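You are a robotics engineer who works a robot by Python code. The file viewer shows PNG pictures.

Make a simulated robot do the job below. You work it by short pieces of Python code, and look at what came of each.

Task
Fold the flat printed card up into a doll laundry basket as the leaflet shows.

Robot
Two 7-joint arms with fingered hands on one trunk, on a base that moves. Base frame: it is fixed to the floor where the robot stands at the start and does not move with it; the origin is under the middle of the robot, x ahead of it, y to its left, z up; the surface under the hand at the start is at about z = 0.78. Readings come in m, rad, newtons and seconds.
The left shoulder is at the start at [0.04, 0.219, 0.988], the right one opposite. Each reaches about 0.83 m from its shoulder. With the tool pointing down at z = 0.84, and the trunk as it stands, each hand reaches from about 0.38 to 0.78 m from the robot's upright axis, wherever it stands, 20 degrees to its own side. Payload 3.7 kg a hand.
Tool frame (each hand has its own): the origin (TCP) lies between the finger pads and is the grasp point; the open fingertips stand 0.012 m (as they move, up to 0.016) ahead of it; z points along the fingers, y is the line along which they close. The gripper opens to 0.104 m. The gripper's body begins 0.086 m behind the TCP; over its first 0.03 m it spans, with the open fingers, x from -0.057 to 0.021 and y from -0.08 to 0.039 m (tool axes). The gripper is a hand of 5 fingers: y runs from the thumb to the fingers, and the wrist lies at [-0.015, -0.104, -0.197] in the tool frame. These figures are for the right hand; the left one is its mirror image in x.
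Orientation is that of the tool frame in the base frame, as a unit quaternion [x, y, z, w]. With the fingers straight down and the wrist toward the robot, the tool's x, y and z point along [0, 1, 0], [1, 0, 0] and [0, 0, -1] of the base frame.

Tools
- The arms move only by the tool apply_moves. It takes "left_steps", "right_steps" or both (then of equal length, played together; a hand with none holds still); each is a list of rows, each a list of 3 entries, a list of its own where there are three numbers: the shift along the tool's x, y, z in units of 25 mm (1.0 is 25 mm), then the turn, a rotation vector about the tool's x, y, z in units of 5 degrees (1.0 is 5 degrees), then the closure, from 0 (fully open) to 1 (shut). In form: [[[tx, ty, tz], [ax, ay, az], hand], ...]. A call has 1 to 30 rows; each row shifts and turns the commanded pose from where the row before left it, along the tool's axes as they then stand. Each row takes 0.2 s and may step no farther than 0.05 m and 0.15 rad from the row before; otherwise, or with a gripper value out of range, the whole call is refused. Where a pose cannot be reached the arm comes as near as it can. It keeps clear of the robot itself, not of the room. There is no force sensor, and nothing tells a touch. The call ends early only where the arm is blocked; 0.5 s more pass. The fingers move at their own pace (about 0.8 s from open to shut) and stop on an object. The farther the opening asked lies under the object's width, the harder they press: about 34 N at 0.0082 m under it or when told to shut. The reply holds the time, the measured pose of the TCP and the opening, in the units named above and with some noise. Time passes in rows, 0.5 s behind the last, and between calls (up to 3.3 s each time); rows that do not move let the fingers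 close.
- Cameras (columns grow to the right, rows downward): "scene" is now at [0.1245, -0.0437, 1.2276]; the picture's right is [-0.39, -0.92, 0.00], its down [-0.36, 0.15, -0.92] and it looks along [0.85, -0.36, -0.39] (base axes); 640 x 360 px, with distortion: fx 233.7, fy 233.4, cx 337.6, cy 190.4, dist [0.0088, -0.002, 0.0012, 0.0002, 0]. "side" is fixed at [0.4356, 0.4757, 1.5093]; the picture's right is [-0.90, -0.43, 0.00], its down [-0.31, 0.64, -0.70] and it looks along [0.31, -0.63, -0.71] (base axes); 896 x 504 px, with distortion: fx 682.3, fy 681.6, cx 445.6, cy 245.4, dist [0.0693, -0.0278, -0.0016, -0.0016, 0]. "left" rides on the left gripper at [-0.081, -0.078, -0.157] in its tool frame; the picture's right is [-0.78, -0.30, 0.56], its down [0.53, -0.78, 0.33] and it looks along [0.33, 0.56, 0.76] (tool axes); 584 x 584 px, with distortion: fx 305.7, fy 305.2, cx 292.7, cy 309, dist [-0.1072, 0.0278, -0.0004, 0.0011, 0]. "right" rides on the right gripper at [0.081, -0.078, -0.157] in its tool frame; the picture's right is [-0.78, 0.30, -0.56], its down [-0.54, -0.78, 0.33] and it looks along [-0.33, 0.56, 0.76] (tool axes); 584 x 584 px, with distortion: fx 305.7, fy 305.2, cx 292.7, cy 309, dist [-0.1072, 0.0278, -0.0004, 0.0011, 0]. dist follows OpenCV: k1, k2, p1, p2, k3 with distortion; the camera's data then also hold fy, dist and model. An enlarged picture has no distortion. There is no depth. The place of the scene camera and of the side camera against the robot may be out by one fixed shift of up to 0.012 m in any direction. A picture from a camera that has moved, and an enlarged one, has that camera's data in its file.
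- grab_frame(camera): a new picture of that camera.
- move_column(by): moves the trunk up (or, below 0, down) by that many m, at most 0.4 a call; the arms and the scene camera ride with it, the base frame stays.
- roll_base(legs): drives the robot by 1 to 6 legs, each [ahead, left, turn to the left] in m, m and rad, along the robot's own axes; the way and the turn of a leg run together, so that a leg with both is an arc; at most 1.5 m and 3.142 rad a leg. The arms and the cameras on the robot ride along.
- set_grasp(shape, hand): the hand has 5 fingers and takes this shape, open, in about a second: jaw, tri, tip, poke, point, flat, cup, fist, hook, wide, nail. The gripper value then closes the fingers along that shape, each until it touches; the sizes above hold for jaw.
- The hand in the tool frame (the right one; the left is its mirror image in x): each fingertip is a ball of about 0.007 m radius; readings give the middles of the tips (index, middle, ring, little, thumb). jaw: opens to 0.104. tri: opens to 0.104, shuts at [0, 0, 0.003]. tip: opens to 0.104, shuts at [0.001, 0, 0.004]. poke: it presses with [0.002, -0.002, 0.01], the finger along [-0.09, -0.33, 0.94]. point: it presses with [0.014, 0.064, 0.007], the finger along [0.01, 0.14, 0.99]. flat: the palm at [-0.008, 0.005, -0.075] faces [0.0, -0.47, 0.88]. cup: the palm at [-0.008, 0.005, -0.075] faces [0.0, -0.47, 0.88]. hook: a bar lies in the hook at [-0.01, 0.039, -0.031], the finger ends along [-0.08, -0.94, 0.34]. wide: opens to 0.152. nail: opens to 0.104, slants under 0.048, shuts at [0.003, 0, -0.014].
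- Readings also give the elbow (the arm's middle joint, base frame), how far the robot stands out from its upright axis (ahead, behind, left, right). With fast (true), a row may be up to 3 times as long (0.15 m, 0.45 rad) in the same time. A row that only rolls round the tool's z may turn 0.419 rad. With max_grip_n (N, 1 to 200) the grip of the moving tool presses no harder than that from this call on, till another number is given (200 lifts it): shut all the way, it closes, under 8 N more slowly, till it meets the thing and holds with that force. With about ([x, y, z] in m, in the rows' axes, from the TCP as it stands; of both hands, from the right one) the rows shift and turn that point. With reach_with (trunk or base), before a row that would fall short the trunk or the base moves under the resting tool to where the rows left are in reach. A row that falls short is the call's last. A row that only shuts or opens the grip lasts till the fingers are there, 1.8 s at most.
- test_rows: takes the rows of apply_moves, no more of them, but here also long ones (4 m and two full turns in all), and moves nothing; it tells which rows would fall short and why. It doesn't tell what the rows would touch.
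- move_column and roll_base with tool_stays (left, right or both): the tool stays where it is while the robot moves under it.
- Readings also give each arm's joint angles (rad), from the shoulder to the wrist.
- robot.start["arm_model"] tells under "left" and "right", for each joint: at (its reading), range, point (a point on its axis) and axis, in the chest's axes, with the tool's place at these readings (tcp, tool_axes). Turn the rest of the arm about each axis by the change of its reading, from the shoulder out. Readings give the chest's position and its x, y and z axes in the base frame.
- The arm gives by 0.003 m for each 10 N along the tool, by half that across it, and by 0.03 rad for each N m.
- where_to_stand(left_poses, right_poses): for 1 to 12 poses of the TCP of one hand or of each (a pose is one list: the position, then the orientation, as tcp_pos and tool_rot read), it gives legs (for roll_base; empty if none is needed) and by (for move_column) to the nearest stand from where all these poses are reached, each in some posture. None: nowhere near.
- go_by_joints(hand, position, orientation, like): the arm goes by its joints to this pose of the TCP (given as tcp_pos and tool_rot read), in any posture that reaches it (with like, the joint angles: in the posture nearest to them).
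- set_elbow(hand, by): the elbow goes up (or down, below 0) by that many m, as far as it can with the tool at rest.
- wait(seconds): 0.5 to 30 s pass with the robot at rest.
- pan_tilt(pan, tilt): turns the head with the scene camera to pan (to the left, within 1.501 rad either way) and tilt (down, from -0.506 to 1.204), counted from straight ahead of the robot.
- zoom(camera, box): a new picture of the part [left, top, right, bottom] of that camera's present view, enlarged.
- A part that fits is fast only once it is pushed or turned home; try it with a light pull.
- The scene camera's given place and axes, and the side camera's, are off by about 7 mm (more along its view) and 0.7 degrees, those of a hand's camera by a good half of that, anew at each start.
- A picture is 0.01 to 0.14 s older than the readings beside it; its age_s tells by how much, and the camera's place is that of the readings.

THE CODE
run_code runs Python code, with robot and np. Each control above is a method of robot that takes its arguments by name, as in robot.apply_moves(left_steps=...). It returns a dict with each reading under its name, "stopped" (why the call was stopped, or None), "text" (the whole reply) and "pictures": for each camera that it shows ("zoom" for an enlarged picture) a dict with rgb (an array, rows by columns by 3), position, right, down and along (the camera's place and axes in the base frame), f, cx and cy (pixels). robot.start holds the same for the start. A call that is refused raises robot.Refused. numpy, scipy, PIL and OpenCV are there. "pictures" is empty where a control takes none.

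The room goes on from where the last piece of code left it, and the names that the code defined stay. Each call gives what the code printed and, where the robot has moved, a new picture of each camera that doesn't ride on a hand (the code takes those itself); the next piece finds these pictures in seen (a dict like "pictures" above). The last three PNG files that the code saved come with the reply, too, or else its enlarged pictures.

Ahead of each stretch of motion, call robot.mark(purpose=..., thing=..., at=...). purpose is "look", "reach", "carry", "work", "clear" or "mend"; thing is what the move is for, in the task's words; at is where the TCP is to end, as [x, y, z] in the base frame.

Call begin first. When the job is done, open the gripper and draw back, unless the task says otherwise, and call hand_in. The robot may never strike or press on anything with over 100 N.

Request:
begin()

```text
The code runs in /workdir/runs/start0.
clock: 0.0
left_tcp_pos: [0.4655, 0.1853, 1.0406]
left_tool_rot: [0.707, 0.707, 0.0, 0.0]
left_gripper_width: 0.1036
left_shape: jaw
left_fingertips: [[-0.0061, 0.0577, 0.003], [0.0105, 0.0586, 0.0033], [0.0277, 0.06, 0.0005], [0.0431, 0.0566, -0.0186], [0.0002, -0.0605, 0.0014]]
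left_joint angles: [1.719, 0.67, -0.862, 1.815, 1.257, -2.011, 0.935]
left_elbow: [0.2926, 0.4047, 1.0407]
right_tcp_pos: [0.5215, -0.2508, 1.0646]
right_tool_rot: [0.708, 0.707, 0.0, 0.0]
right_gripper_width: 0.1034
right_shape: jaw
right_fingertips: [[0.0057, 0.0578, 0.0022], [-0.0119, 0.0593, 0.0037], [-0.0283, 0.0591, -0.0001], [-0.0421, 0.0573, -0.0193], [0.0, -0.0595, 0.002]]
right_joint angles: [1.777, 0.723, -0.902, 1.532, -1.93, 1.904, -2.505]
right_elbow: [0.2813, -0.4173, 1.0507]
trunk travel left (down, up): [-0.225, 0.246]
robot x, y, heading: [-0.0036, 0.0005, 0.003]
stands out: [0.597, 0.427, 0.482, 0.497]
chest position: [0.0005, -0.0007, 0.9872]
chest axes: [[1.0, 0.0, -0.0017], [0.0, 1.0, 0.0002], [0.0017, -0.0002, 1.0]]
head pan, tilt: [-0.401, 0.4]
at 0 s; pictures: scene, side
```

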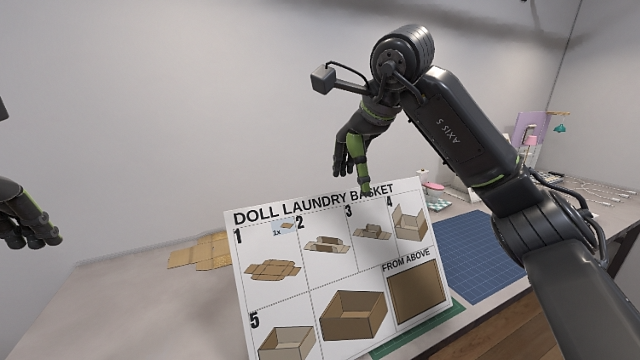

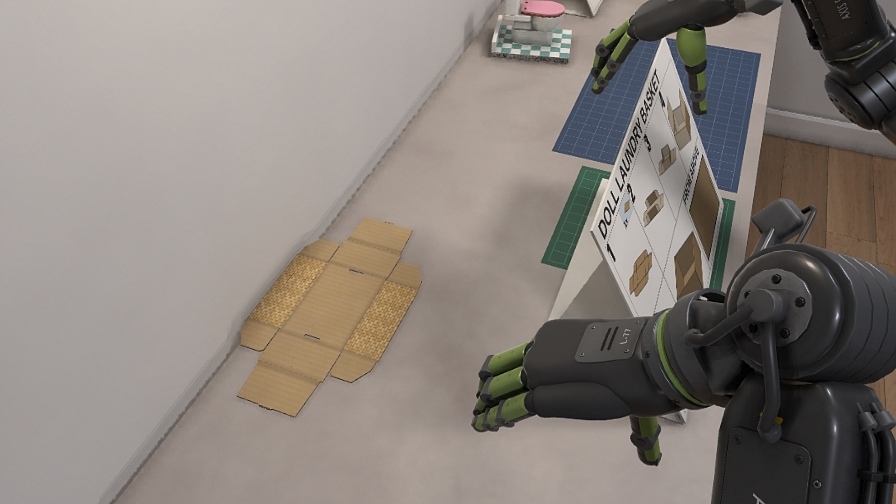

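```python
from PIL import Image
print(robot.start.keys())
for k,p in robot.start['pictures'].items():
    print(k, {a:b for a,b in p.items() if a!='rgb'})
z=robot.zoom(camera='scene', box=[215,170,465,360])
Image.fromarray(z['pictures']['zoom']['rgb']).save('a.png')
print(z['text'])
z=robot.zoom(camera='side', box=[220,200,440,430])
Image.fromarray(z['pictures']['zoom']['rgb']).save('b.png')
print({a:b for a,b in z['pictures']['zoom'].items() if a!='rgb'})
print(robot.start['arm_model'])
```

```text
dict_keys(['stopped', 'text', 'clock', 'left_tcp_pos', 'left_tool_rot', 'left_gripper_width', 'left_shape', 'left_fingertips', 'left_joint angles', 'left_elbow', 'right_tcp_pos', 'right_tool_rot', 'right_gripper_width', 'right_shape', 'right_fingertips', 'right_joint angles', 'right_elbow', 'trunk travel left (down, up)', 'robot x, y, heading', 'stands out', 'chest position', 'chest axes', 'head pan, tilt', 'pictures', 'arm_model'])
scene {'position': array([ 0.1245, -0.0437,  1.2276]), 'right': array([-3.907e-01, -9.205e-01,  5.000e-04]), 'down': array([-0.3592,  0.152 , -0.9208]), 'along': array([ 0.8475, -0.3599, -0.3901]), 'f': 233.7, 'cx': 337.6, 'cy': 190.4, 'fy': 233.4, 'dist': array([ 0.0088, -0.002 ,  0.0012,  0.0002,  0.    ]), 'model': 'radial', 'age_s': 0.033}
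right {'position': array([ 0.4432, -0.1705,  1.2221]), 'right': array([ 0.2966, -0.7768,  0.5554]), 'down': array([-0.7777, -0.5342, -0.3317]), 'along': array([ 0.5543, -0.3335, -0.7626]), 'f': 305.7, 'cx': 292.7, 'cy': 309.0, 'fy': 305.2, 'dist': array([-0.1072,  0.0278, -0.0004,  0.0011,  0.    ]), 'model': 'radial', 'age_s': 0.046}
left {'position': array([0.3886, 0.1041, 1.199 ]), 'right': array([-0.2965, -0.776 , -0.5566]), 'down': array([-0.7769,  0.535 , -0.332 ]), 'along': array([ 0.5555,  0.334 , -0.7615]), 'f': 305.7, 'cx': 292.7, 'cy': 309.0, 'fy': 305.2, 'dist': array([-0.1072,  0.0278, -0.0004,  0.0011,  0.    ]), 'model': 'radial', 'age_s': 0.037}
side {'position': array([0.4356, 0.4757, 1.5093]), 'right': array([-0.9005, -0.4348,  0.    ]), 'down': array([-0.3084,  0.6387, -0.705 ]), 'along': array([ 0.3066, -0.6349, -0.7092]), 'f': 682.3, 'cx': 445.6, 'cy': 245.4, 'fy': 681.6, 'dist': array([ 0.0693, -0.0278, -0.0016, -0.0016,  0.    ]), 'model': 'radial', 'age_s': 0.042}
1.89 times; it has an f, cx and cy of its own
{'position': array([0.4356, 0.4757, 1.5093]), 'right': array([-0.9005, -0.4348,  0.    ]), 'down': array([-0.3084,  0.6387, -0.705 ]), 'along': array([ 0.3066, -0.6349, -0.7092]), 'f': 1502.6, 'cx': 700.1, 'cy': 100.0, 'age_s': 0.042}
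{'left': {'at': [1.71932, 0.67056, -0.86272, 1.81584, 1.25699, -2.01132, 0.9355], 'range': [[-1.15192, 2.96706], [-0.40143, 2.56563], [-2.56563, 2.56563], [0.03491, 2.51327], [-2.86234, 2.86234], [-2.00713, 2.00713], [-3.00197, 3.00197]], 'point': [[0.0383, 0.1508, 0.0006], [0.0383, 0.2194, 0.0006], [0.112, 0.2785, 0.0117], [0.2914, 0.4046, 0.052], [0.3242, 0.3455, 0.12], [0.3582, 0.2006, 0.2522], [0.3914, 0.2006, 0.2083]], 'axis': [[0.0, -1.0, 0.0002], [-0.1497, 0.0002, 0.9887], [-0.7747, -0.6214, -0.1171], [0.5132, -0.5097, -0.6905], [-0.1705, 0.728, -0.664], [-0.6417, -0.5934, -0.4859], [-0.6037, 0.0001, 0.7972]], 'slides': [False, False, False, False, False, False, False], 'tcp': [0.4631, 0.1856, 0.0552], 'tool_axes': [[0.0, 1.0, -0.0001], [1.0, 0.0, 0.0024], [0.0024, -0.0001, -1.0]]}, 'right': {'at': [1.7764, 0.72292, -0.90181, 1.53153, -1.93033, 1.90363, -2.50507], 'range': [[-1.15192, 2.96706], [-0.40143, 2.56563], [-2.56563, 2.56563], [0.03491, 2.51327], [-2.86234, 2.86234], [-2.00713, 2.00713], [-3.00197, 3.00197]], 'point': [[0.0383, -0.1504, 0.0007], [0.0383, -0.2189, 0.0007], [0.1082, -0.2819, 0.0154], [0.2787, -0.417, 0.064], [0.3313, -0.378, 0.1339], [0.4127, -0.2661, 0.2771], [0.4459, -0.2661, 0.2332]], 'axis': [[0.0, -1.0, 0.0002], [0.2059, -0.0002, -0.9786], [0.7338, -0.6616, 0.1545], [-0.563, -0.4649, 0.6833], [0.4087, 0.562, 0.7192], [-0.4742, 0.804, -0.3588], [0.6035, 0.0002, -0.7974]], 'slides': [False, False, False, False, False, False, False], 'tcp': [0.5176, -0.2511, 0.0801], 'tool_axes': [[-0.0004, 1.0, -0.0001], [1.0, 0.0004, 0.0021], [0.0021, -0.0001, -1.0]]}}
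at 0 s; pictures: a.png, b.png
```

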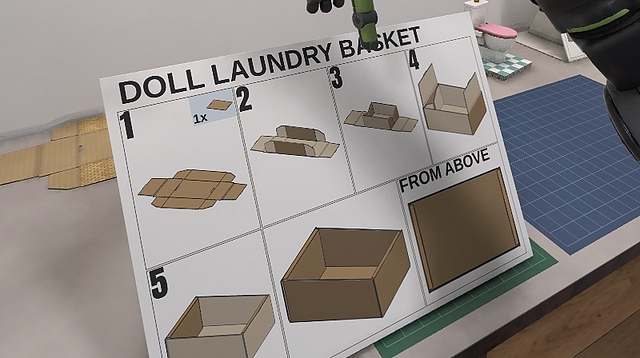

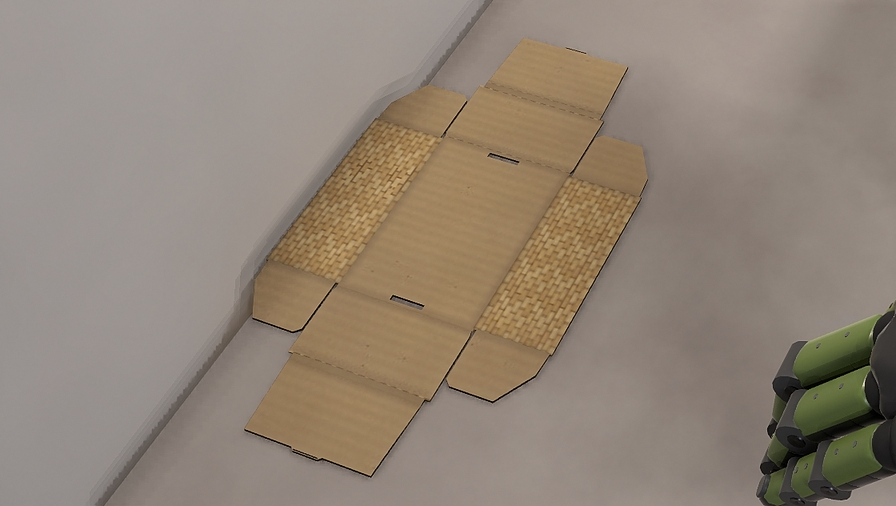

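```python
def zm(cam, box, name):
    z=robot.zoom(camera=cam, box=box)
    p=z['pictures']['zoom']
    Image.fromarray(p['rgb']).save(name)
    return p
zm('scene',[230,205,350,300],'a.png')
zm('scene',[335,190,440,265],'b.png')
zm('scene',[240,275,400,360],'c.png')
```

```text
at 0 s; pictures: a.png, b.png, c.png
```

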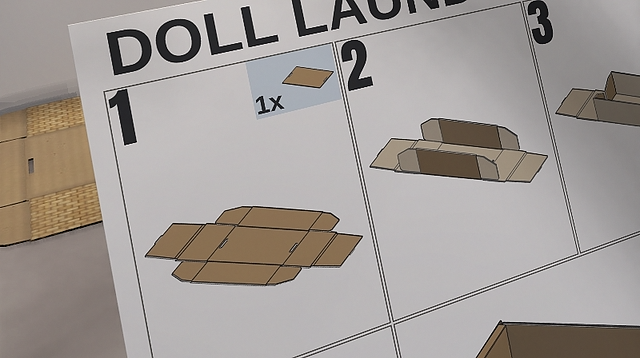

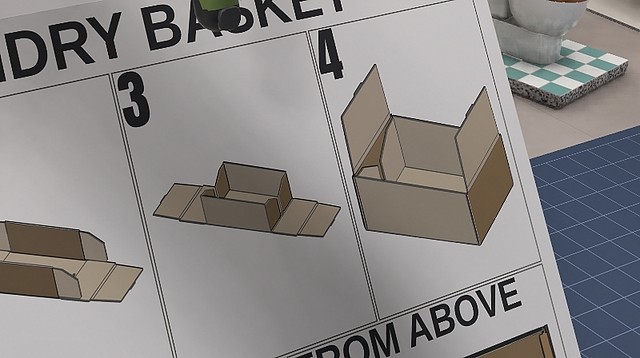

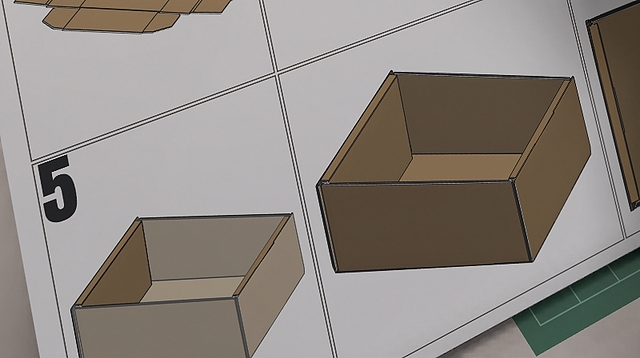

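```python
for c,n in (('left','a.png'),('right','b.png')):
    r=robot.grab_frame(camera=c)
    Image.fromarray(r['pictures'][c]['rgb']).save(n)
```

```text
at 0 s; pictures: a.png, b.png
```

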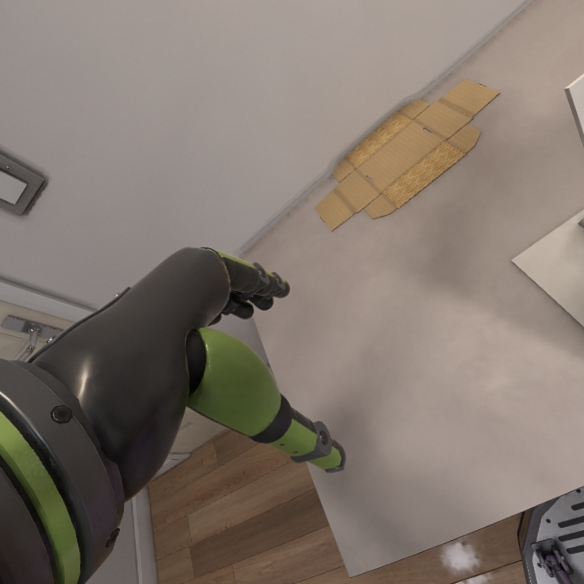

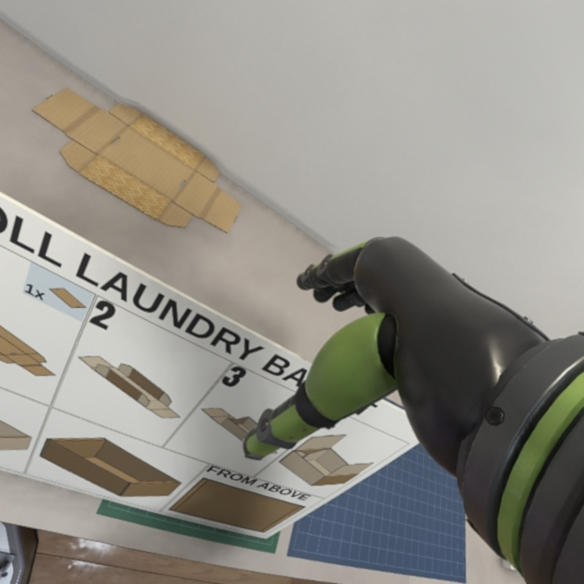

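```python
P_side=zm('side',[225,205,435,425],'a.png')
P_left=zm('left',[305,55,510,260],'b.png')
P_right=zm('right',[25,55,250,280],'c.png')
for P in (P_side,P_left,P_right): print({a:b for a,b in P.items() if a!='rgb'}, P['rgb'].shape)
```

```text
{'position': array([0.4356, 0.4757, 1.5093]), 'right': array([-0.9005, -0.4348,  0.    ]), 'down': array([-0.3084,  0.6387, -0.705 ]), 'along': array([ 0.3066, -0.6349, -0.7092]), 'f': 1570.8, 'cx': 711.7, 'cy': 93.0, 'age_s': 0.042} (506, 896, 3)
{'position': array([0.3886, 0.1041, 1.199 ]), 'right': array([-0.2965, -0.776 , -0.5566]), 'down': array([-0.7769,  0.535 , -0.332 ]), 'along': array([ 0.5555,  0.334 , -0.7615]), 'f': 770.6, 'cx': -25.5, 'cy': 707.9, 'age_s': 0.037} (584, 584, 3)
{'position': array([ 0.4432, -0.1705,  1.2221]), 'right': array([ 0.2966, -0.7768,  0.5554]), 'down': array([-0.7777, -0.5342, -0.3317]), 'along': array([ 0.5543, -0.3335, -0.7626]), 'f': 695.2, 'cx': 681.3, 'cy': 647.8, 'age_s': 0.046} (584, 584, 3)
at 0 s; pictures: a.png, b.png, c.png
```

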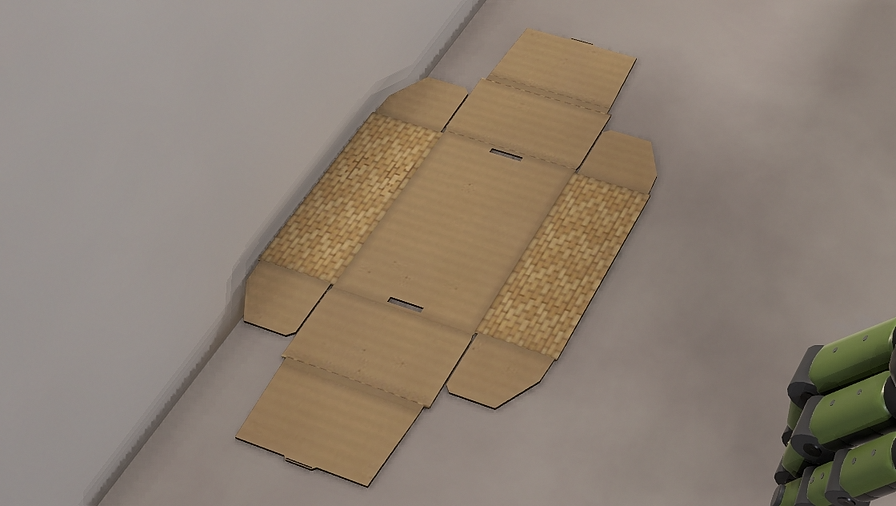

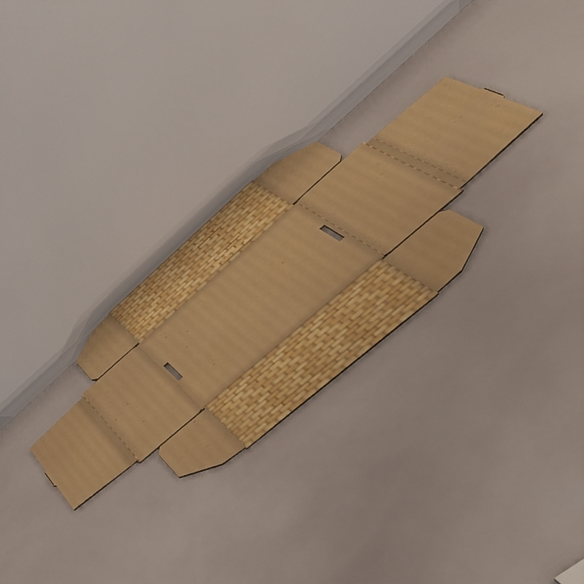

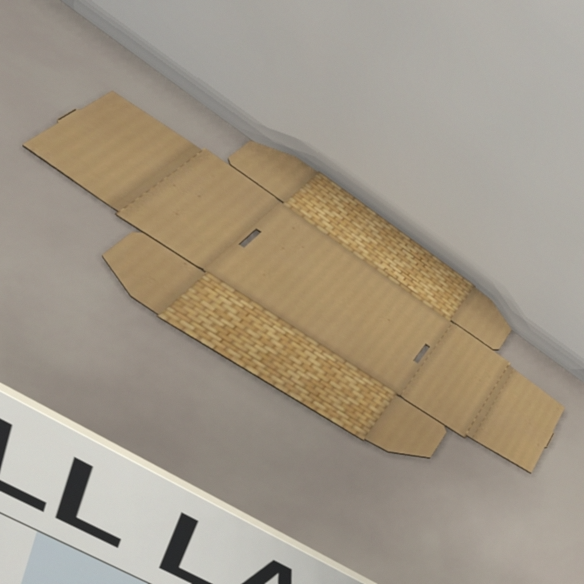

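```python
import cv2
np.set_printoptions(precision=4, suppress=True, linewidth=150)
def ray(P,u,v):
    if 'dist' in P and P['dist'] is not None:
        K=np.array([[P['f'],0,P['cx']],[0,P.get('fy',P['f']),P['cy']],[0,0,1]])
        q=cv2.undistortPoints(np.array([[[u,v]]],float),K,np.array(P['dist'],float))[0,0]
    else: q=[(u-P['cx'])/P['f'],(v-P['cy'])/P['f']]
    d=P['right']*q[0]+P['down']*q[1]+P['along']
    return np.array(P['position']), d/np.linalg.norm(d)
def onz(P,u,v,z):
    o,d=ray(P,u,v); return o+d*(z-o[2])/d[2]
def tri(*obs):
    A=np.zeros((3,3));b=np.zeros(3);rs=[]
    for P,u,v in obs:
        o,d=ray(P,u,v);M=np.eye(3)-np.outer(d,d);A+=M;b+=M@o;rs.append((o,M))
    x=np.linalg.solve(A,b)
    return x,[round(float(np.linalg.norm(M@(x-o))),4) for o,M in rs]
def proj(P,X):
    X=np.atleast_2d(X)-P['position']
    c=np.stack([X@P['right'],X@P['down'],X@P['along']],1)
    if 'dist' in P:
        K=np.array([[P['f'],0,P['cx']],[0,P.get('fy',P['f']),P['cy']],[0,0,1]])
        return cv2.projectPoints(c,np.zeros(3),np.zeros(3),K,np.array(P['dist'],float))[0][:,0]
    return np.stack([c[:,0]/c[:,2]*P['f']+P['cx'],c[:,1]/c[:,2]*P['f']+P['cy']],1)
pts={'floor near L':((475,334),(203,409),(205,271)),
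'floor far L':((333,284),(139,343),(283,202)),
'floor near R':((578,169),(384,258),(398,395)),
'floor far R':((442,132),(293,205),(451,320)),
'flap L near':((368,486),(75,509),(24,146)),
'flap L far':((236,437),(31,449),(113,91)),
'flap R near':((636,58),(542,113),(531,472)),
'flap R far':((529,28),(444,77),(565,408)),
'slot L':((405,304),(173,371),(250,238)),
'slot R':((506,154),(332,232),(422,354)),
'earL near tip':((495,408),(181,477),(103,258)),
'earR near tip':((653,142),(484,227),(430,457)),
}
for k,(a,b,c) in pts.items():
    x,e=tri((P_side,*a),(P_left,*b),(P_right,*c))
    x2,e2=tri((P_left,*b),(P_right,*c))
    print(k,x,e,x2,e2,'|',onz(P_side,*a,.782)[:2],onz(P_left,*b,.782)[:2],onz(P_right,*c,.782)[:2])
```

```text
floor near L [0.7919 0.0519 0.7807] [0.0045, 0.0021, 0.0041] [0.7918 0.0504 0.7839] [0.0023, 0.0023] | [0.7871 0.0563] [0.7905 0.0499] [0.7962 0.0526]
floor far L [0.8846 0.0578 0.7823] [0.0046, 0.0027, 0.0042] [0.8826 0.0559 0.7868] [0.0024, 0.0024] | [0.8804 0.0618] [0.8846 0.0551] [0.8909 0.0597]
floor near R [ 0.7988 -0.0816  0.7841] [0.0042, 0.0023, 0.0044] [ 0.7985 -0.0825  0.7872] [0.0027, 0.0027] | [ 0.796  -0.0791] [ 0.7998 -0.0846] [ 0.8062 -0.0806]
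floor far R [ 0.8935 -0.0735  0.7832] [0.0051, 0.0026, 0.0046] [ 0.8921 -0.0747  0.7873] [0.0027, 0.0027] | [ 0.8895 -0.0691] [ 0.8944 -0.0767] [ 0.9014 -0.0726]
flap L near [0.7911 0.1595 0.7793] [0.0042, 0.0023, 0.0038] [0.7902 0.1573 0.7831] [0.0022, 0.0022] | [0.7858 0.1636] [0.7883 0.1569] [0.7938 0.1597]
flap L far [0.8717 0.1657 0.7801] [0.0041, 0.0026, 0.0043] [0.8699 0.1633 0.7842] [0.0027, 0.0027] | [0.8666 0.1697] [0.8684 0.1629] [0.8758 0.167 ]
flap R near [ 0.8128 -0.1869  0.7849] [0.0055, 0.0031, 0.0047] [ 0.8112 -0.1874  0.7899] [0.0027, 0.0027] | [ 0.8099 -0.1831] [ 0.8155 -0.1923] [ 0.8216 -0.1873]
flap R far [ 0.8924 -0.1811  0.7853] [0.0057, 0.0023, 0.0045] [ 0.8923 -0.1821  0.7887] [0.0021, 0.0021] | [ 0.8892 -0.1775] [ 0.8972 -0.1861] [ 0.9022 -0.182 ]
slot L [0.8386 0.0518 0.7816] [0.0042, 0.0025, 0.0037] [0.8369 0.05   0.7859] [0.0021, 0.0021] | [0.8346 0.0557] [0.838  0.0493] [0.8433 0.0532]
slot R [ 0.8466 -0.0748  0.7831] [0.0049, 0.0028, 0.0039] [ 0.8446 -0.076   0.788 ] [0.0021, 0.0021] | [ 0.8429 -0.0705] [ 0.8481 -0.0783] [ 0.8529 -0.0739]
earL near tip [0.756  0.0889 0.779 ] [0.004, 0.0025, 0.0037] [0.7547 0.0869 0.7833] [0.0022, 0.0022] | [0.7511 0.0936] [0.753  0.0865] [0.7583 0.0889]
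earR near tip [ 0.7682 -0.1235  0.7845] [0.0056, 0.0027, 0.005] [ 0.768  -0.1245  0.7887] [0.0028, 0.0028] | [ 0.7645 -0.1198] [ 0.7703 -0.1278] [ 0.7764 -0.1231]
at 0 s; pictures: none, as the robot has not moved
```

```python
Z1=zm('side',[228,330,378,420],'a.png')
Z2=zm('side',[295,210,445,300],'b.png')
Z3=zm('scene',[160,225,250,280],'c.png')
```

```text
at 0 s; pictures: a.png, b.png, c.png
```

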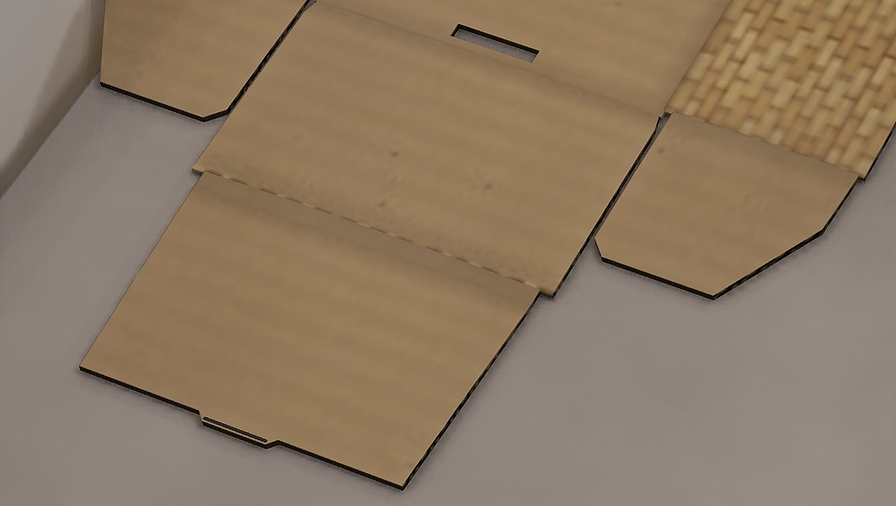

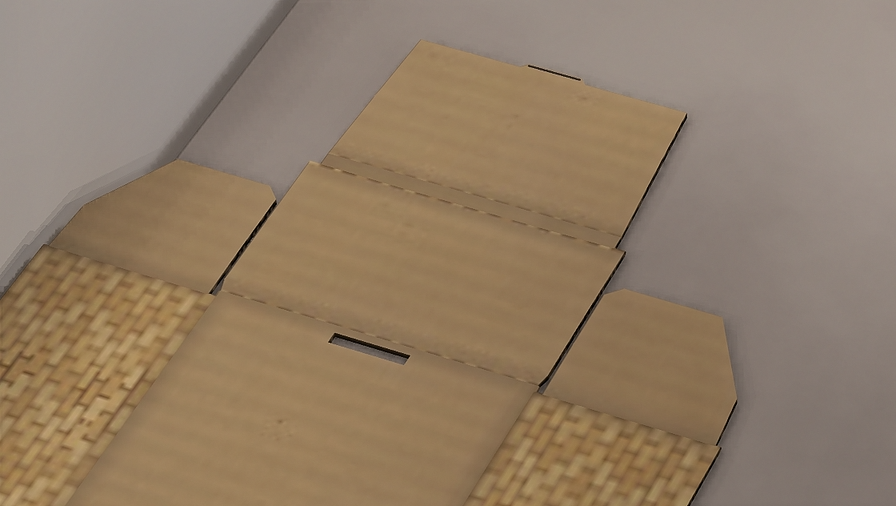

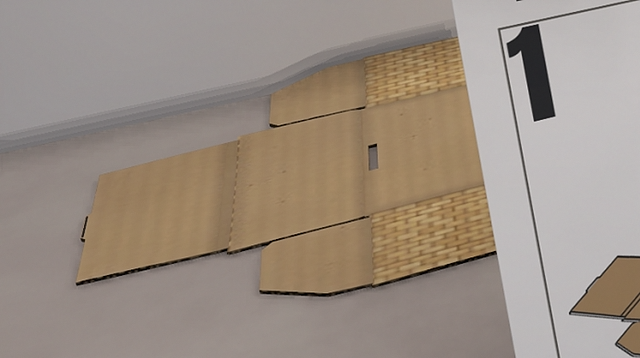

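```python
S=robot.start['pictures']
zt=0.78
print('far table edge')
for P,uv in ((Z2,(297,0)),(Z2,(178,160)),(Z1,(97,70)),(Z1,(0,195)),(S['side'],(110,503)),(S['side'],(500,10))): print(onz(P,*uv,zt))
print('left cam', onz(P_left,0,430,zt), onz(P_left,470,0,zt))
print('right cam', onz(P_right,584,385,zt), onz(P_right,60,10,zt))
print('table left end/near edge', [onz(S['left'],*uv,zt) for uv in ((240,255),(310,470),(351,575),(520,513),(583,488))])
print('near edge right cam',[onz(S['right'],*uv,zt) for uv in ((0,521),(280,555),(465,580))])
print('near edge side',[onz(S['side'],*uv,zt) for uv in ((778,10),(750,230))])
print('leaflet foot', onz(S['left'],512,261,zt), onz(S['left'],583,327,zt), onz(S['left'],583,210,zt))
print('leaflet top', tri((S['side'],591,232),(S['scene'],222,211)), tri((S['side'],667,40),(S['scene'],418,176)))
print('leaflet foot side', onz(S['side'],686,422,zt), onz(S['scene'],452,305,zt))
print('outline side cam')
o={'flapL far':(80,367),'flapL near':(403,485),'tab a':(199,411),'tab b':(202,421),'tab c':(268,444),'tab d':(277,441),'endL far top':(192,170),'flapL far root':(203,172),'flapL near root':(540,290),'endL near top':(553,293),'endL near root':(659,118),'endL far root':(316,2),'ear near root in':(670,113),'ear near tip in':(595,238),'ear near tip in2':(603,259),'ear near tip':(714,294),'ear chamfer':(823,230),'ear root out':(857,177),'wall near out':(864,177),'slot a':(459,24),'slot b':(540,50),'slot c':(531,63),'slot d':(450,37),'ear far tip':(100,82),'ear far in':(204,117),'ear far in2':(228,109)}
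O={k:onz(Z1,*v,.782) for k,v in o.items()}
o2={'flapR far':(421,40),'flapR near':(686,114),'endR far top':(309,161),'strip far a':(321,165),'strip far b':(330,153),'strip near a':(615,247),'strip near b':(622,236),'endR near top':(624,251),'endR near root':(539,385),'endR far root':(220,291),'wall far in':(213,294),'wall far out':(44,244),'wall near in':(540,393),'wall near outR':(719,446),'slotR a':(335,333),'slotR b':(411,355),'slotR c':(404,365),'slotR d':(328,343),'tabR a':(528,65),'tabR b':(581,79),'earR far tip':(178,159),'earR near tip':(724,317)}
O.update({k:onz(Z2,*v,.782) for k,v in o2.items()})
c0=(O['endL near root']+O['endL far root']+O['endR near root']+O['endR far root'])/4
ax=(O['flapL far']+O['flapL near']-O['flapR far']-O['flapR near']);ax/=np.linalg.norm(ax)
ax0=np.array([ax[1],-ax[0],0])
print(c0, np.degrees(np.arctan2(ax0[1],ax0[0])))
for k,v in O.items(): print(k, np.round([(v-c0)@ax0*1000,(v-c0)@ax*1000],1))
```

```text
far table edge
[ 0.9315 -0.178   0.78  ]
[ 0.9264 -0.1088  0.78  ]
[0.9152 0.102  0.78  ]
[0.9131 0.1402 0.78  ]
[0.9055 0.3334 0.78  ]
[ 0.9666 -0.9078  0.78  ]
left cam [0.9127 0.1773 0.78  ] [ 0.9435 -0.2336  0.78  ]
right cam [ 0.9421 -0.1846  0.78  ] [0.9076 0.2235 0.78  ]
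table left end/near edge [array([0.9042, 0.3624, 0.78  ]), array([0.4384, 0.3535, 0.78  ]), array([0.3045, 0.3436, 0.78  ]), array([0.3153, 0.1314, 0.78  ]), array([0.3186, 0.0685, 0.78  ])]
near edge right cam [array([ 0.3424, -0.1474,  0.78  ]), array([ 0.3897, -0.483 ,  0.78  ]), array([ 0.429 , -0.9667,  0.78  ])]
near edge side [array([ 0.4051, -1.164 ,  0.78  ]), array([ 0.3471, -0.4085,  0.78  ])]
leaflet foot [ 0.5595 -0.0229  0.78  ] [ 0.4502 -0.0293  0.78  ] [ 0.5681 -0.1226  0.78  ]
leaflet top (array([ 0.5129, -0.0054,  1.0507]), [0.0051, 0.0051]) (array([ 0.5383, -0.4295,  1.0403]), [0.0001, 0.0001])
leaflet foot side [ 0.3643 -0.0344  0.78  ] [ 0.3816 -0.4352  0.78  ]
outline side cam
[ 0.8382 -0.0068  0.782 ] 3.864299299194165
flapL far [ 40.5 174.4]
flapL near [-40.4 173.4]
tab a [ 10.2 174.1]
tab b [  8.2 176. ]
tab c [ -8.2 175.5]
tab d [ -9.6 174.2]
endL far top [ 46.6 120.4]
flapL far root [ 44.  119.9]
flapL near root [-43.4 119.1]
endL near top [-46.5 118.7]
endL near root [-45.8  67.5]
endL far root [45.9 68. ]
ear near root in [-47.5  65.3]
ear near tip in [-48.1 102.3]
ear near tip in2 [-52.5 106.6]
ear near tip [-79.9 105.6]
ear chamfer [-94.9  81.2]
ear root out [-95.7  65.3]
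wall near out [-97.2  64.7]
slot a [11. 61.]
slot b [-10.6  60.6]
slot c [-10.5  64.7]
slot d [11.  65.2]
ear far tip [ 80.3 107.2]
ear far in [ 52.2 106.7]
ear far in2 [ 48.3 102.6]
flapR far [  40.4 -173.3]
flapR near [ -40.3 -173.7]
endR far top [  46.9 -118.9]
strip far a [  43.1 -118.7]
strip far b [  43.  -123.7]
strip near a [ -43.4 -120.3]
strip near b [ -43.4 -124.7]
endR near top [ -46.2 -119.8]
endR near root [-45.8 -68.4]
endR far root [ 45.8 -67.2]
wall far in [ 46.9 -65.5]
wall far out [ 97.3 -64.9]
wall near in [-47.3 -66. ]
wall near outR [-96.7 -66.6]
slotR a [ 10.9 -65. ]
slotR b [-10.8 -65.5]
slotR c [-10.7 -61.7]
slotR d [ 10.9 -61.2]
tabR a [   8.3 -175.3]
tabR b [  -7.7 -175.6]
earR far tip [  80.1 -106.3]
earR near tip [ -80.2 -107.8]
at 0 s; pictures: none, as the robot has not moved
```

```python
Z4=zm('left',[0,130,300,430],'a.png')
Z5=zm('side',[215,235,335,365],'b.png')
Z6=zm('scene',[0,190,260,340],'c.png')
```

```text
at 0 s; pictures: a.png, b.png, c.png
```

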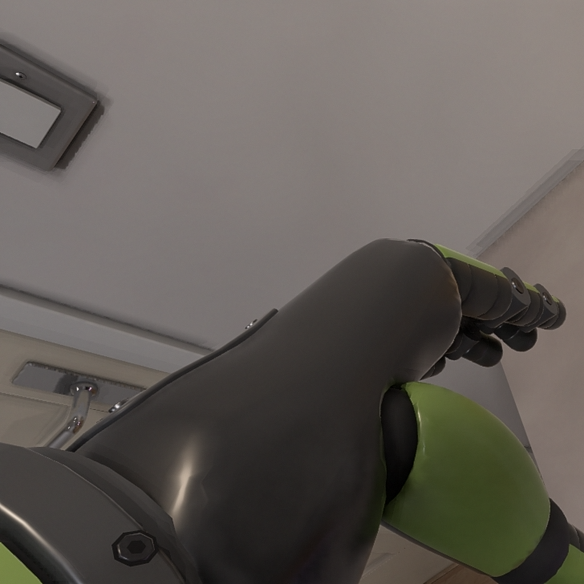

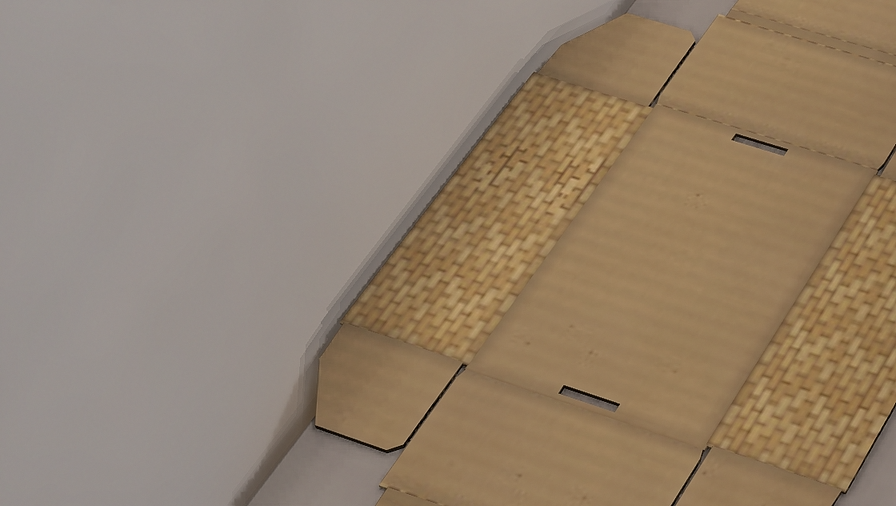

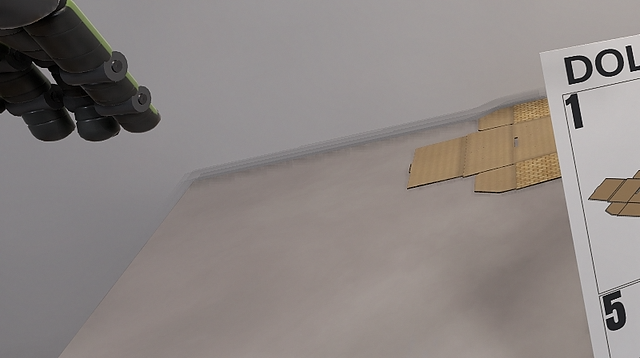

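```python
Z4=zm('left',[120,300,340,520],'a.png')
Z5=zm('scene',[420,0,640,300],'b.png')
Z6=zm('side',[420,0,720,170],'c.png')
```

```text
at 0 s; pictures: a.png, b.png, c.png
```

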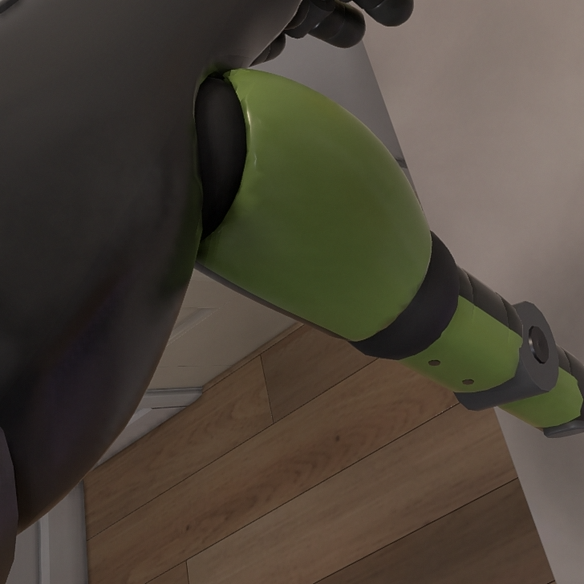

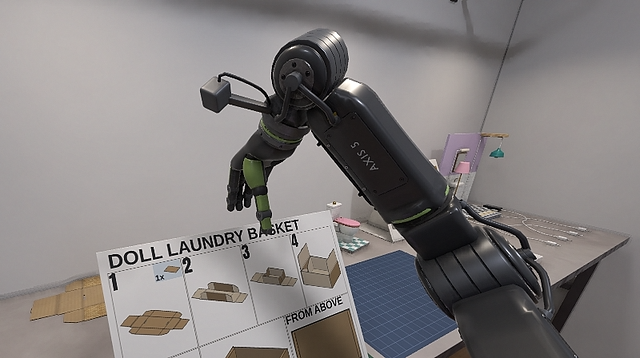

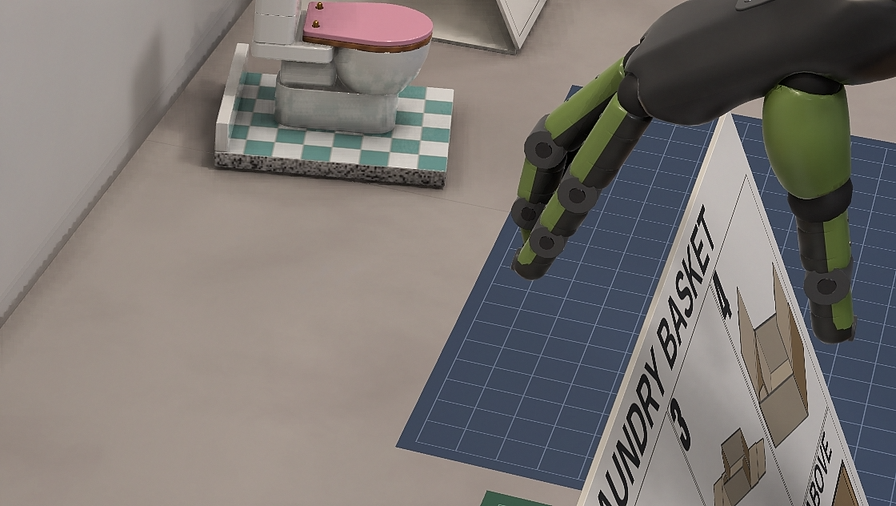

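```python
for uv in ((205,388),(305,323),(85,470),(88,580),(190,408)): print(onz(Z4,*uv,0.0))
print(onz(Z4,400,162,0.1),onz(Z4,400,162,0.12))
import inspect
print([m for m in dir(robot) if not m.startswith('_')])
print(robot.start['text'])
for pos in ([0.84,0.0,0.79],[0.75,0.05,0.79],[0.65,0.15,0.79],[0.55,0.15,0.79]):
    print(pos, robot.where_to_stand(left_poses=[pos+[0.707,0.707,0,0]])['text'])
    print(pos, robot.where_to_stand(right_poses=[pos+[0.707,0.707,0,0]])['text'])
```

```text
[0.8423 1.5115 0.    ]
[0.8586 1.1978 0.    ]
[0.8113 1.9437 0.    ]
[0.5925 1.9391 0.    ]
[0.8193 1.5649 0.    ]
[1.0029 0.8057 0.1   ] [0.9917 0.7929 0.12  ]
['Refused', 'start']
clock: 0.0
left_tcp_pos: [0.4655, 0.1853, 1.0406]
left_tool_rot: [0.707, 0.707, 0.0, 0.0]
left_gripper_width: 0.1036
left_shape: jaw
left_fingertips: [[-0.0061, 0.0577, 0.003], [0.0105, 0.0586, 0.0033], [0.0277, 0.06, 0.0005], [0.0431, 0.0566, -0.0186], [0.0002, -0.0605, 0.0014]]
left_joint angles: [1.719, 0.67, -0.862, 1.815, 1.257, -2.011, 0.935]
left_elbow: [0.2926, 0.4047, 1.0407]
right_tcp_pos: [0.5215, -0.2508, 1.0646]
right_tool_rot: [0.708, 0.707, 0.0, 0.0]
right_gripper_width: 0.1034
right_shape: jaw
right_fingertips: [[0.0057, 0.0578, 0.0022], [-0.0119, 0.0593, 0.0037], [-0.0283, 0.0591, -0.0001], [-0.0421, 0.0573, -0.0193], [0.0, -0.0595, 0.002]]
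right_joint angles: [1.777, 0.723, -0.902, 1.532, -1.93, 1.904, -2.505]
right_elbow: [0.2813, -0.4173, 1.0507]
trunk travel left (down, up): [-0.225, 0.246]
robot x, y, heading: [-0.0036, 0.0005, 0.003]
stands out: [0.597, 0.427, 0.482, 0.497]
chest position: [0.0005, -0.0007, 0.9872]
chest axes: [[1.0, 0.0, -0.0017], [0.0, 1.0, 0.0002], [0.0017, -0.0002, 1.0]]
head pan, tilt: [-0.401, 0.4]
[0.84, 0.0, 0.79] legs: [[0.225, -0.075, 0.0]]
by: 0.0
[0.84, 0.0, 0.79] legs: [[0.225, 0.0, 0.0], [0.0, 0.0, 0.262]]
by: 0.0
[0.75, 0.05, 0.79] legs: [[0.15, 0.0, 0.0]]
by: 0.0
[0.75, 0.05, 0.79] legs: [[0.15, 0.075, 0.0]]
by: 0.0
[0.65, 0.15, 0.79] legs: [[0.075, 0.0, 0.0]]
by: 0.0
[0.65, 0.15, 0.79] legs: [[0.15, 0.075, 0.0]]
by: 0.0
[0.55, 0.15, 0.79] legs: []
by: 0.0
[0.55, 0.15, 0.79] legs: [[0.075, 0.0, 0.0]]
by: 0.0
at 0 s; pictures: scene, side
```

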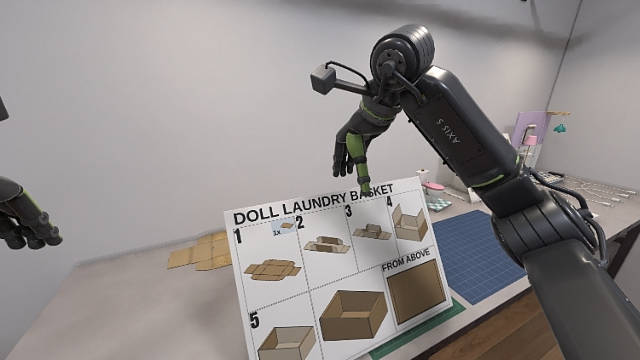

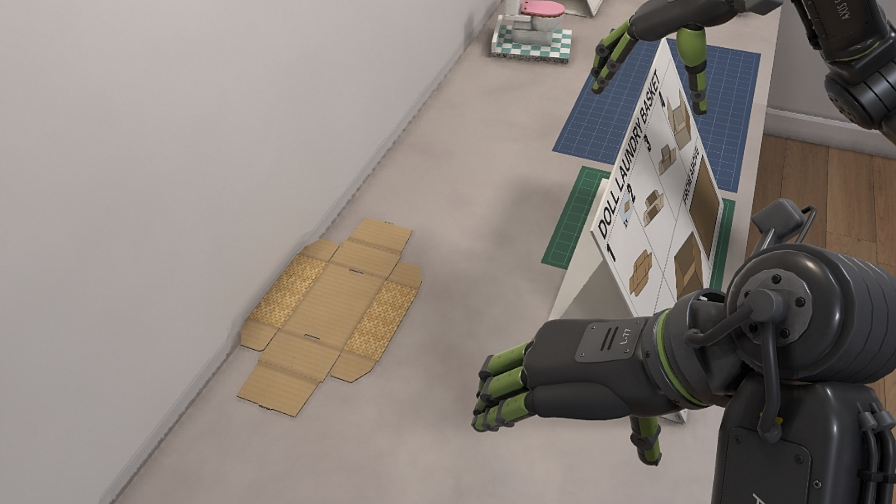

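```python
Z4=zm('left',[225,310,325,410],'a.png')
Z5=zm('left',[120,440,260,580],'b.png')
Z6=zm('side',[740,90,896,190],'c.png')
```

```text
at 0 s; pictures: a.png, b.png, c.png
```

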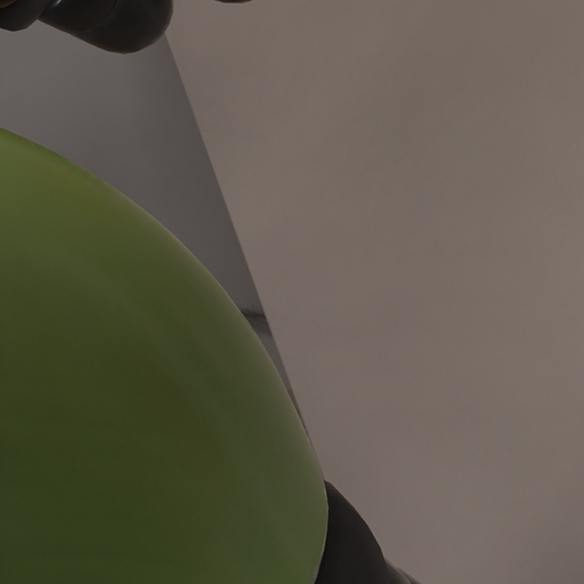

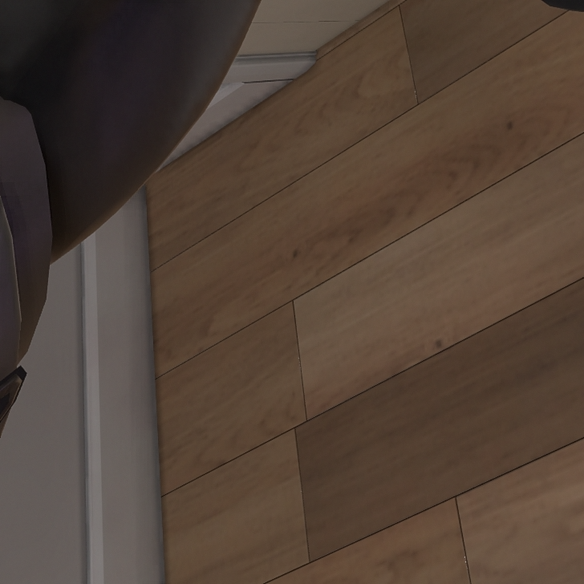

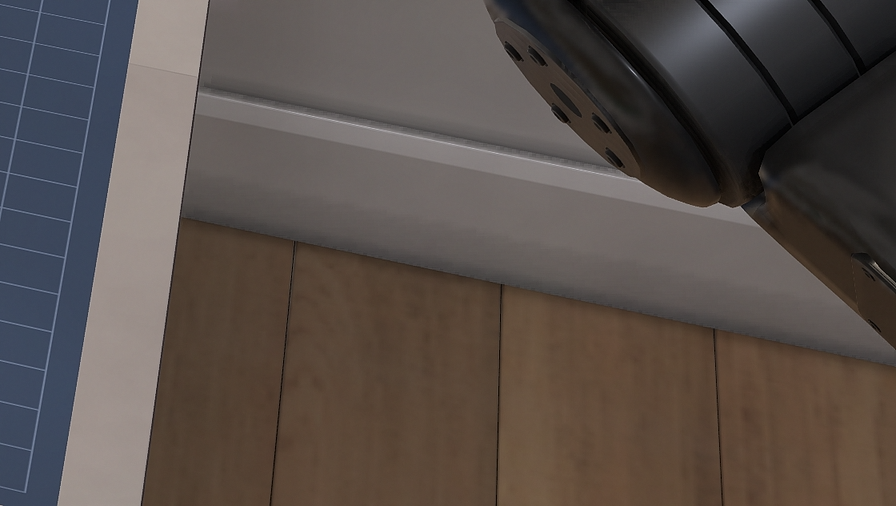

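```python
a=onz(Z6,182,217,0); b=onz(Z6,896,367,0); print(a,b)
def onplane(P,u,v,p0,n):
    o,d=ray(P,u,v); return o+d*((p0-o)@n)/(d@n)
d=b-a; n=np.array([-d[1],d[0],0]); n/=np.linalg.norm(n); print(n)
print(onplane(Z6,200,88,a,n), onplane(Z6,620,170,a,n))
for uv in ((160,168),(315,63),(147,185),(166,583)): print(onz(Z5,*uv,0))
for h in (0.14,0.16,0.18): print(onz(Z4,255,314,h))
print(onz(Z4,290,385,0))
print('corner',onplane(S['scene'],582,0,a,n),onplane(S['scene'],550,105,a,n))
```

```text
[ 0.2904 -1.9039  0.    ] [-0.1817 -1.9372  0.    ]
[ 0.0704 -0.9975  0.    ]
[ 0.3111 -1.9024  0.1062] [ 0.0366 -1.9218  0.1079]
[0.8058 1.9114 0.    ]
[0.8329 1.5242 0.    ]
[0.7915 1.9467 0.    ]
[0.2949 1.9178 0.    ]
[0.9843 0.7774 0.14  ]
[0.973  0.7647 0.16  ]
[0.9618 0.752  0.18  ]
[0.9864 0.8523 0.    ]
corner [ 1.0462 -1.8505  1.677 ] [ 1.0317 -1.8516  1.1497]
at 0 s; pictures: none, as the robot has not moved
```

```python
robot.mark(purpose='look', thing='table corner and floor', at=[0.4655,0.1853,1.0406])
r=robot.pan_tilt(pan=0.6, tilt=1.0)
print(r['text'])
Z4=zm('side',[450,290,740,490],'a.png')
Z5=zm('left',[470,440,584,584],'b.png')
```

```text
clock: 1.7
left_tcp_pos: [0.4657, 0.1855, 1.0406]
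left_tool_rot: [0.707, 0.707, 0.0, 0.0]
left_gripper_width: 0.1036
left_shape: jaw
left_fingertips: [[-0.0061, 0.0577, 0.003], [0.0105, 0.0586, 0.0033], [0.0277, 0.06, 0.0005], [0.0431, 0.0566, -0.0186], [0.0002, -0.0605, 0.0014]]
left_joint angles: [1.719, 0.67, -0.864, 1.813, 1.257, -2.012, 0.934]
left_elbow: [0.2926, 0.4047, 1.0407]
right_tcp_pos: [0.5217, -0.2506, 1.0645]
right_tool_rot: [0.708, 0.707, 0.0, 0.0]
right_gripper_width: 0.1034
right_shape: jaw
right_fingertips: [[0.0057, 0.0578, 0.0022], [-0.0119, 0.0593, 0.0037], [-0.0283, 0.0591, -0.0001], [-0.0421, 0.0573, -0.0193], [0.0, -0.0595, 0.002]]
right_joint angles: [1.777, 0.723, -0.902, 1.531, -1.93, 1.904, -2.505]
right_elbow: [0.2805, -0.4163, 1.0513]
trunk travel left (down, up): [-0.225, 0.246]
robot x, y, heading: [-0.0036, 0.0005, 0.003]
stands out: [0.598, 0.428, 0.482, 0.496]
chest position: [0.0005, -0.0007, 0.9872]
chest axes: [[1.0, 0.0, -0.0017], [0.0, 1.0, 0.0002], [0.0017, -0.0002, 1.0]]
head pan, tilt: [0.6, 1.002]
at 2 s; pictures: scene, side, a.png, b.png
```

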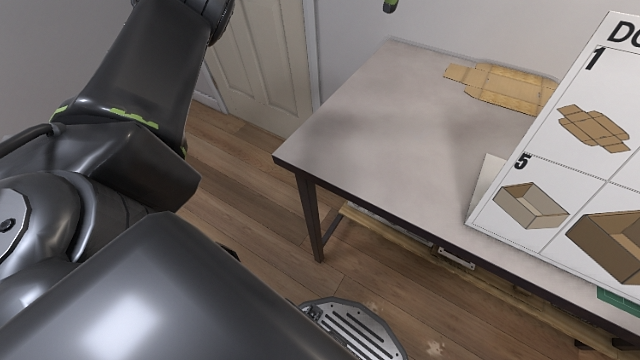

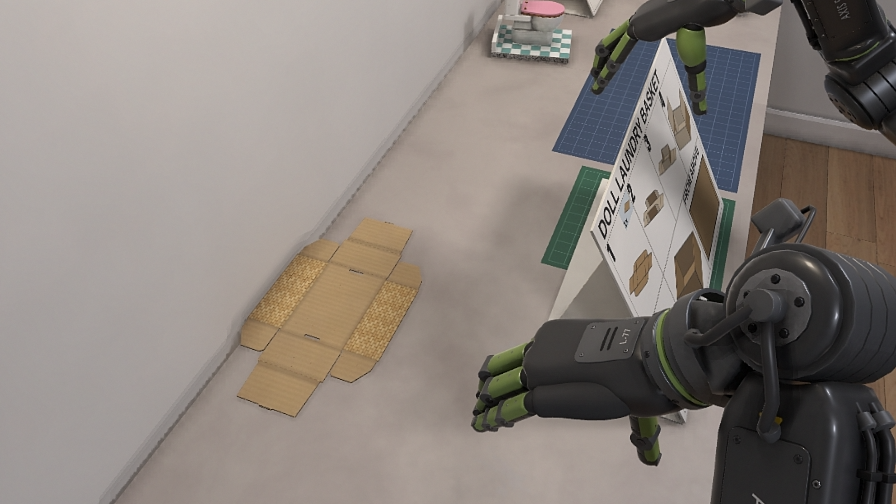

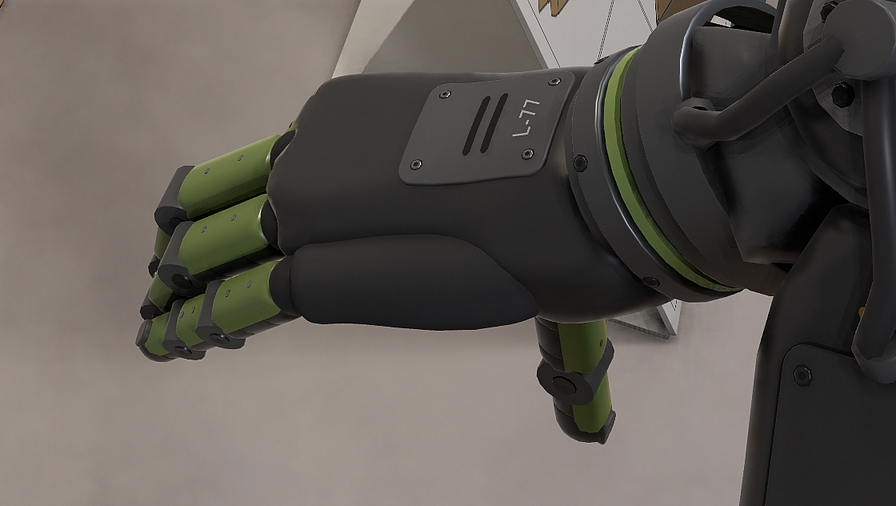

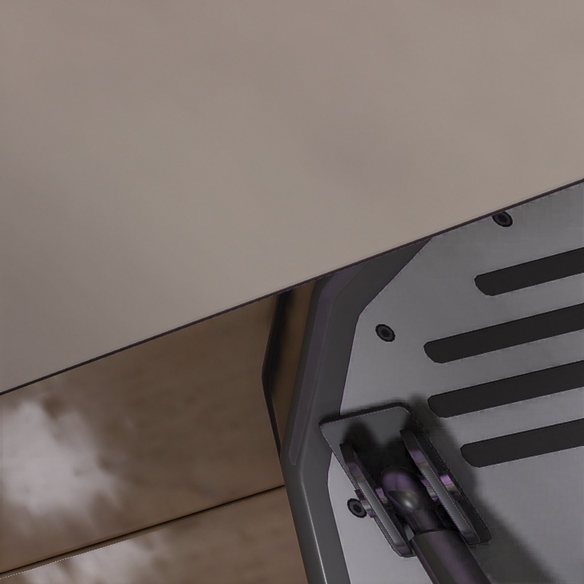

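```python
Sc=seen['scene']
print('corner',onz(Sc,272,155,.78),'far corner',onz(Sc,389,38,.78),'edge',onz(Sc,640,341,.78))
print('leg foot',onz(Sc,319,263,0))
print('leaflet', onz(Sc,465,224,.78), onz(Sc,486,154,.78), tri((S['side'],591,232),(S['scene'],222,211),(Sc,610,11)))
for h in (0.15,0.2,0.25,0.3): print(h,[onz(Sc,*uv,h) for uv in ((302,304),(330,296),(360,302),(385,322),(408,355))], onz(Z5,300,290,h))
print('shelf',[onz(Sc,340,212,h) for h in (0.1,0.15,0.2)])
Z4=zm('scene',[200,140,520,360],'a.png')
Z6=zm('scene',[430,50,570,125],'b.png')
```

```text
corner [0.2874 0.3554 0.78  ] far corner [0.8927 0.387  0.78  ] edge [ 0.325  -0.2992  0.78  ]
leg foot [0.2992 0.3025 0.    ]
leaflet [ 0.3626 -0.0441  0.78  ] [ 0.5528 -0.028   0.78  ] (array([ 0.5115, -0.0147,  1.0514]), [0.0046, 0.0128, 0.0147])
0.15 [array([0.1068, 0.229 , 0.15  ]), array([0.1925, 0.1548, 0.15  ]), array([0.2418, 0.0444, 0.15  ]), array([ 0.2367, -0.0694,  0.15  ]), array([ 0.1927, -0.1847,  0.15  ])] [0.2037 0.154  0.15  ]
0.2 [array([0.1059, 0.22  , 0.2   ]), array([0.1874, 0.1494, 0.2   ]), array([0.2342, 0.0444, 0.2   ]), array([ 0.2294, -0.0638,  0.2   ]), array([ 0.1875, -0.1734,  0.2   ])] [0.2126 0.1516 0.2   ]
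0.25 [array([0.105 , 0.2109, 0.25  ]), array([0.1823, 0.144 , 0.25  ]), array([0.2267, 0.0445, 0.25  ]), array([ 0.2221, -0.0582,  0.25  ]), array([ 0.1824, -0.1621,  0.25  ])] [0.2214 0.1493 0.25  ]
0.3 [array([0.1041, 0.2019, 0.3   ]), array([0.1772, 0.1386, 0.3   ]), array([0.2192, 0.0445, 0.3   ]), array([ 0.2149, -0.0525,  0.3   ]), array([ 0.1773, -0.1508,  0.3   ])] [0.2302 0.1469 0.3   ]
shelf [array([0.5485, 0.3468, 0.1   ]), array([0.527 , 0.3327, 0.15  ]), array([0.5054, 0.3186, 0.2   ])]
at 2 s; pictures: a.png, b.png
```

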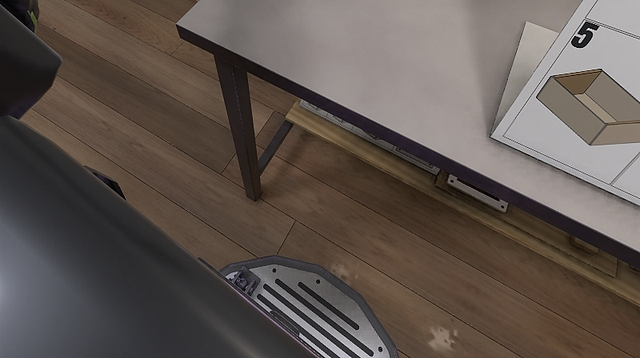

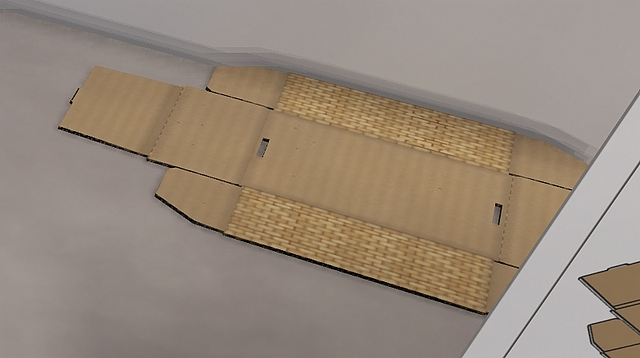

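```python
Z4=zm('side',[580,0,790,125],'a.png')
Z5=zm('right',[225,215,475,475],'b.png')
Z6=zm('left',[170,230,370,490],'c.png')
```

```text
at 2 s; pictures: a.png, b.png, c.png
```

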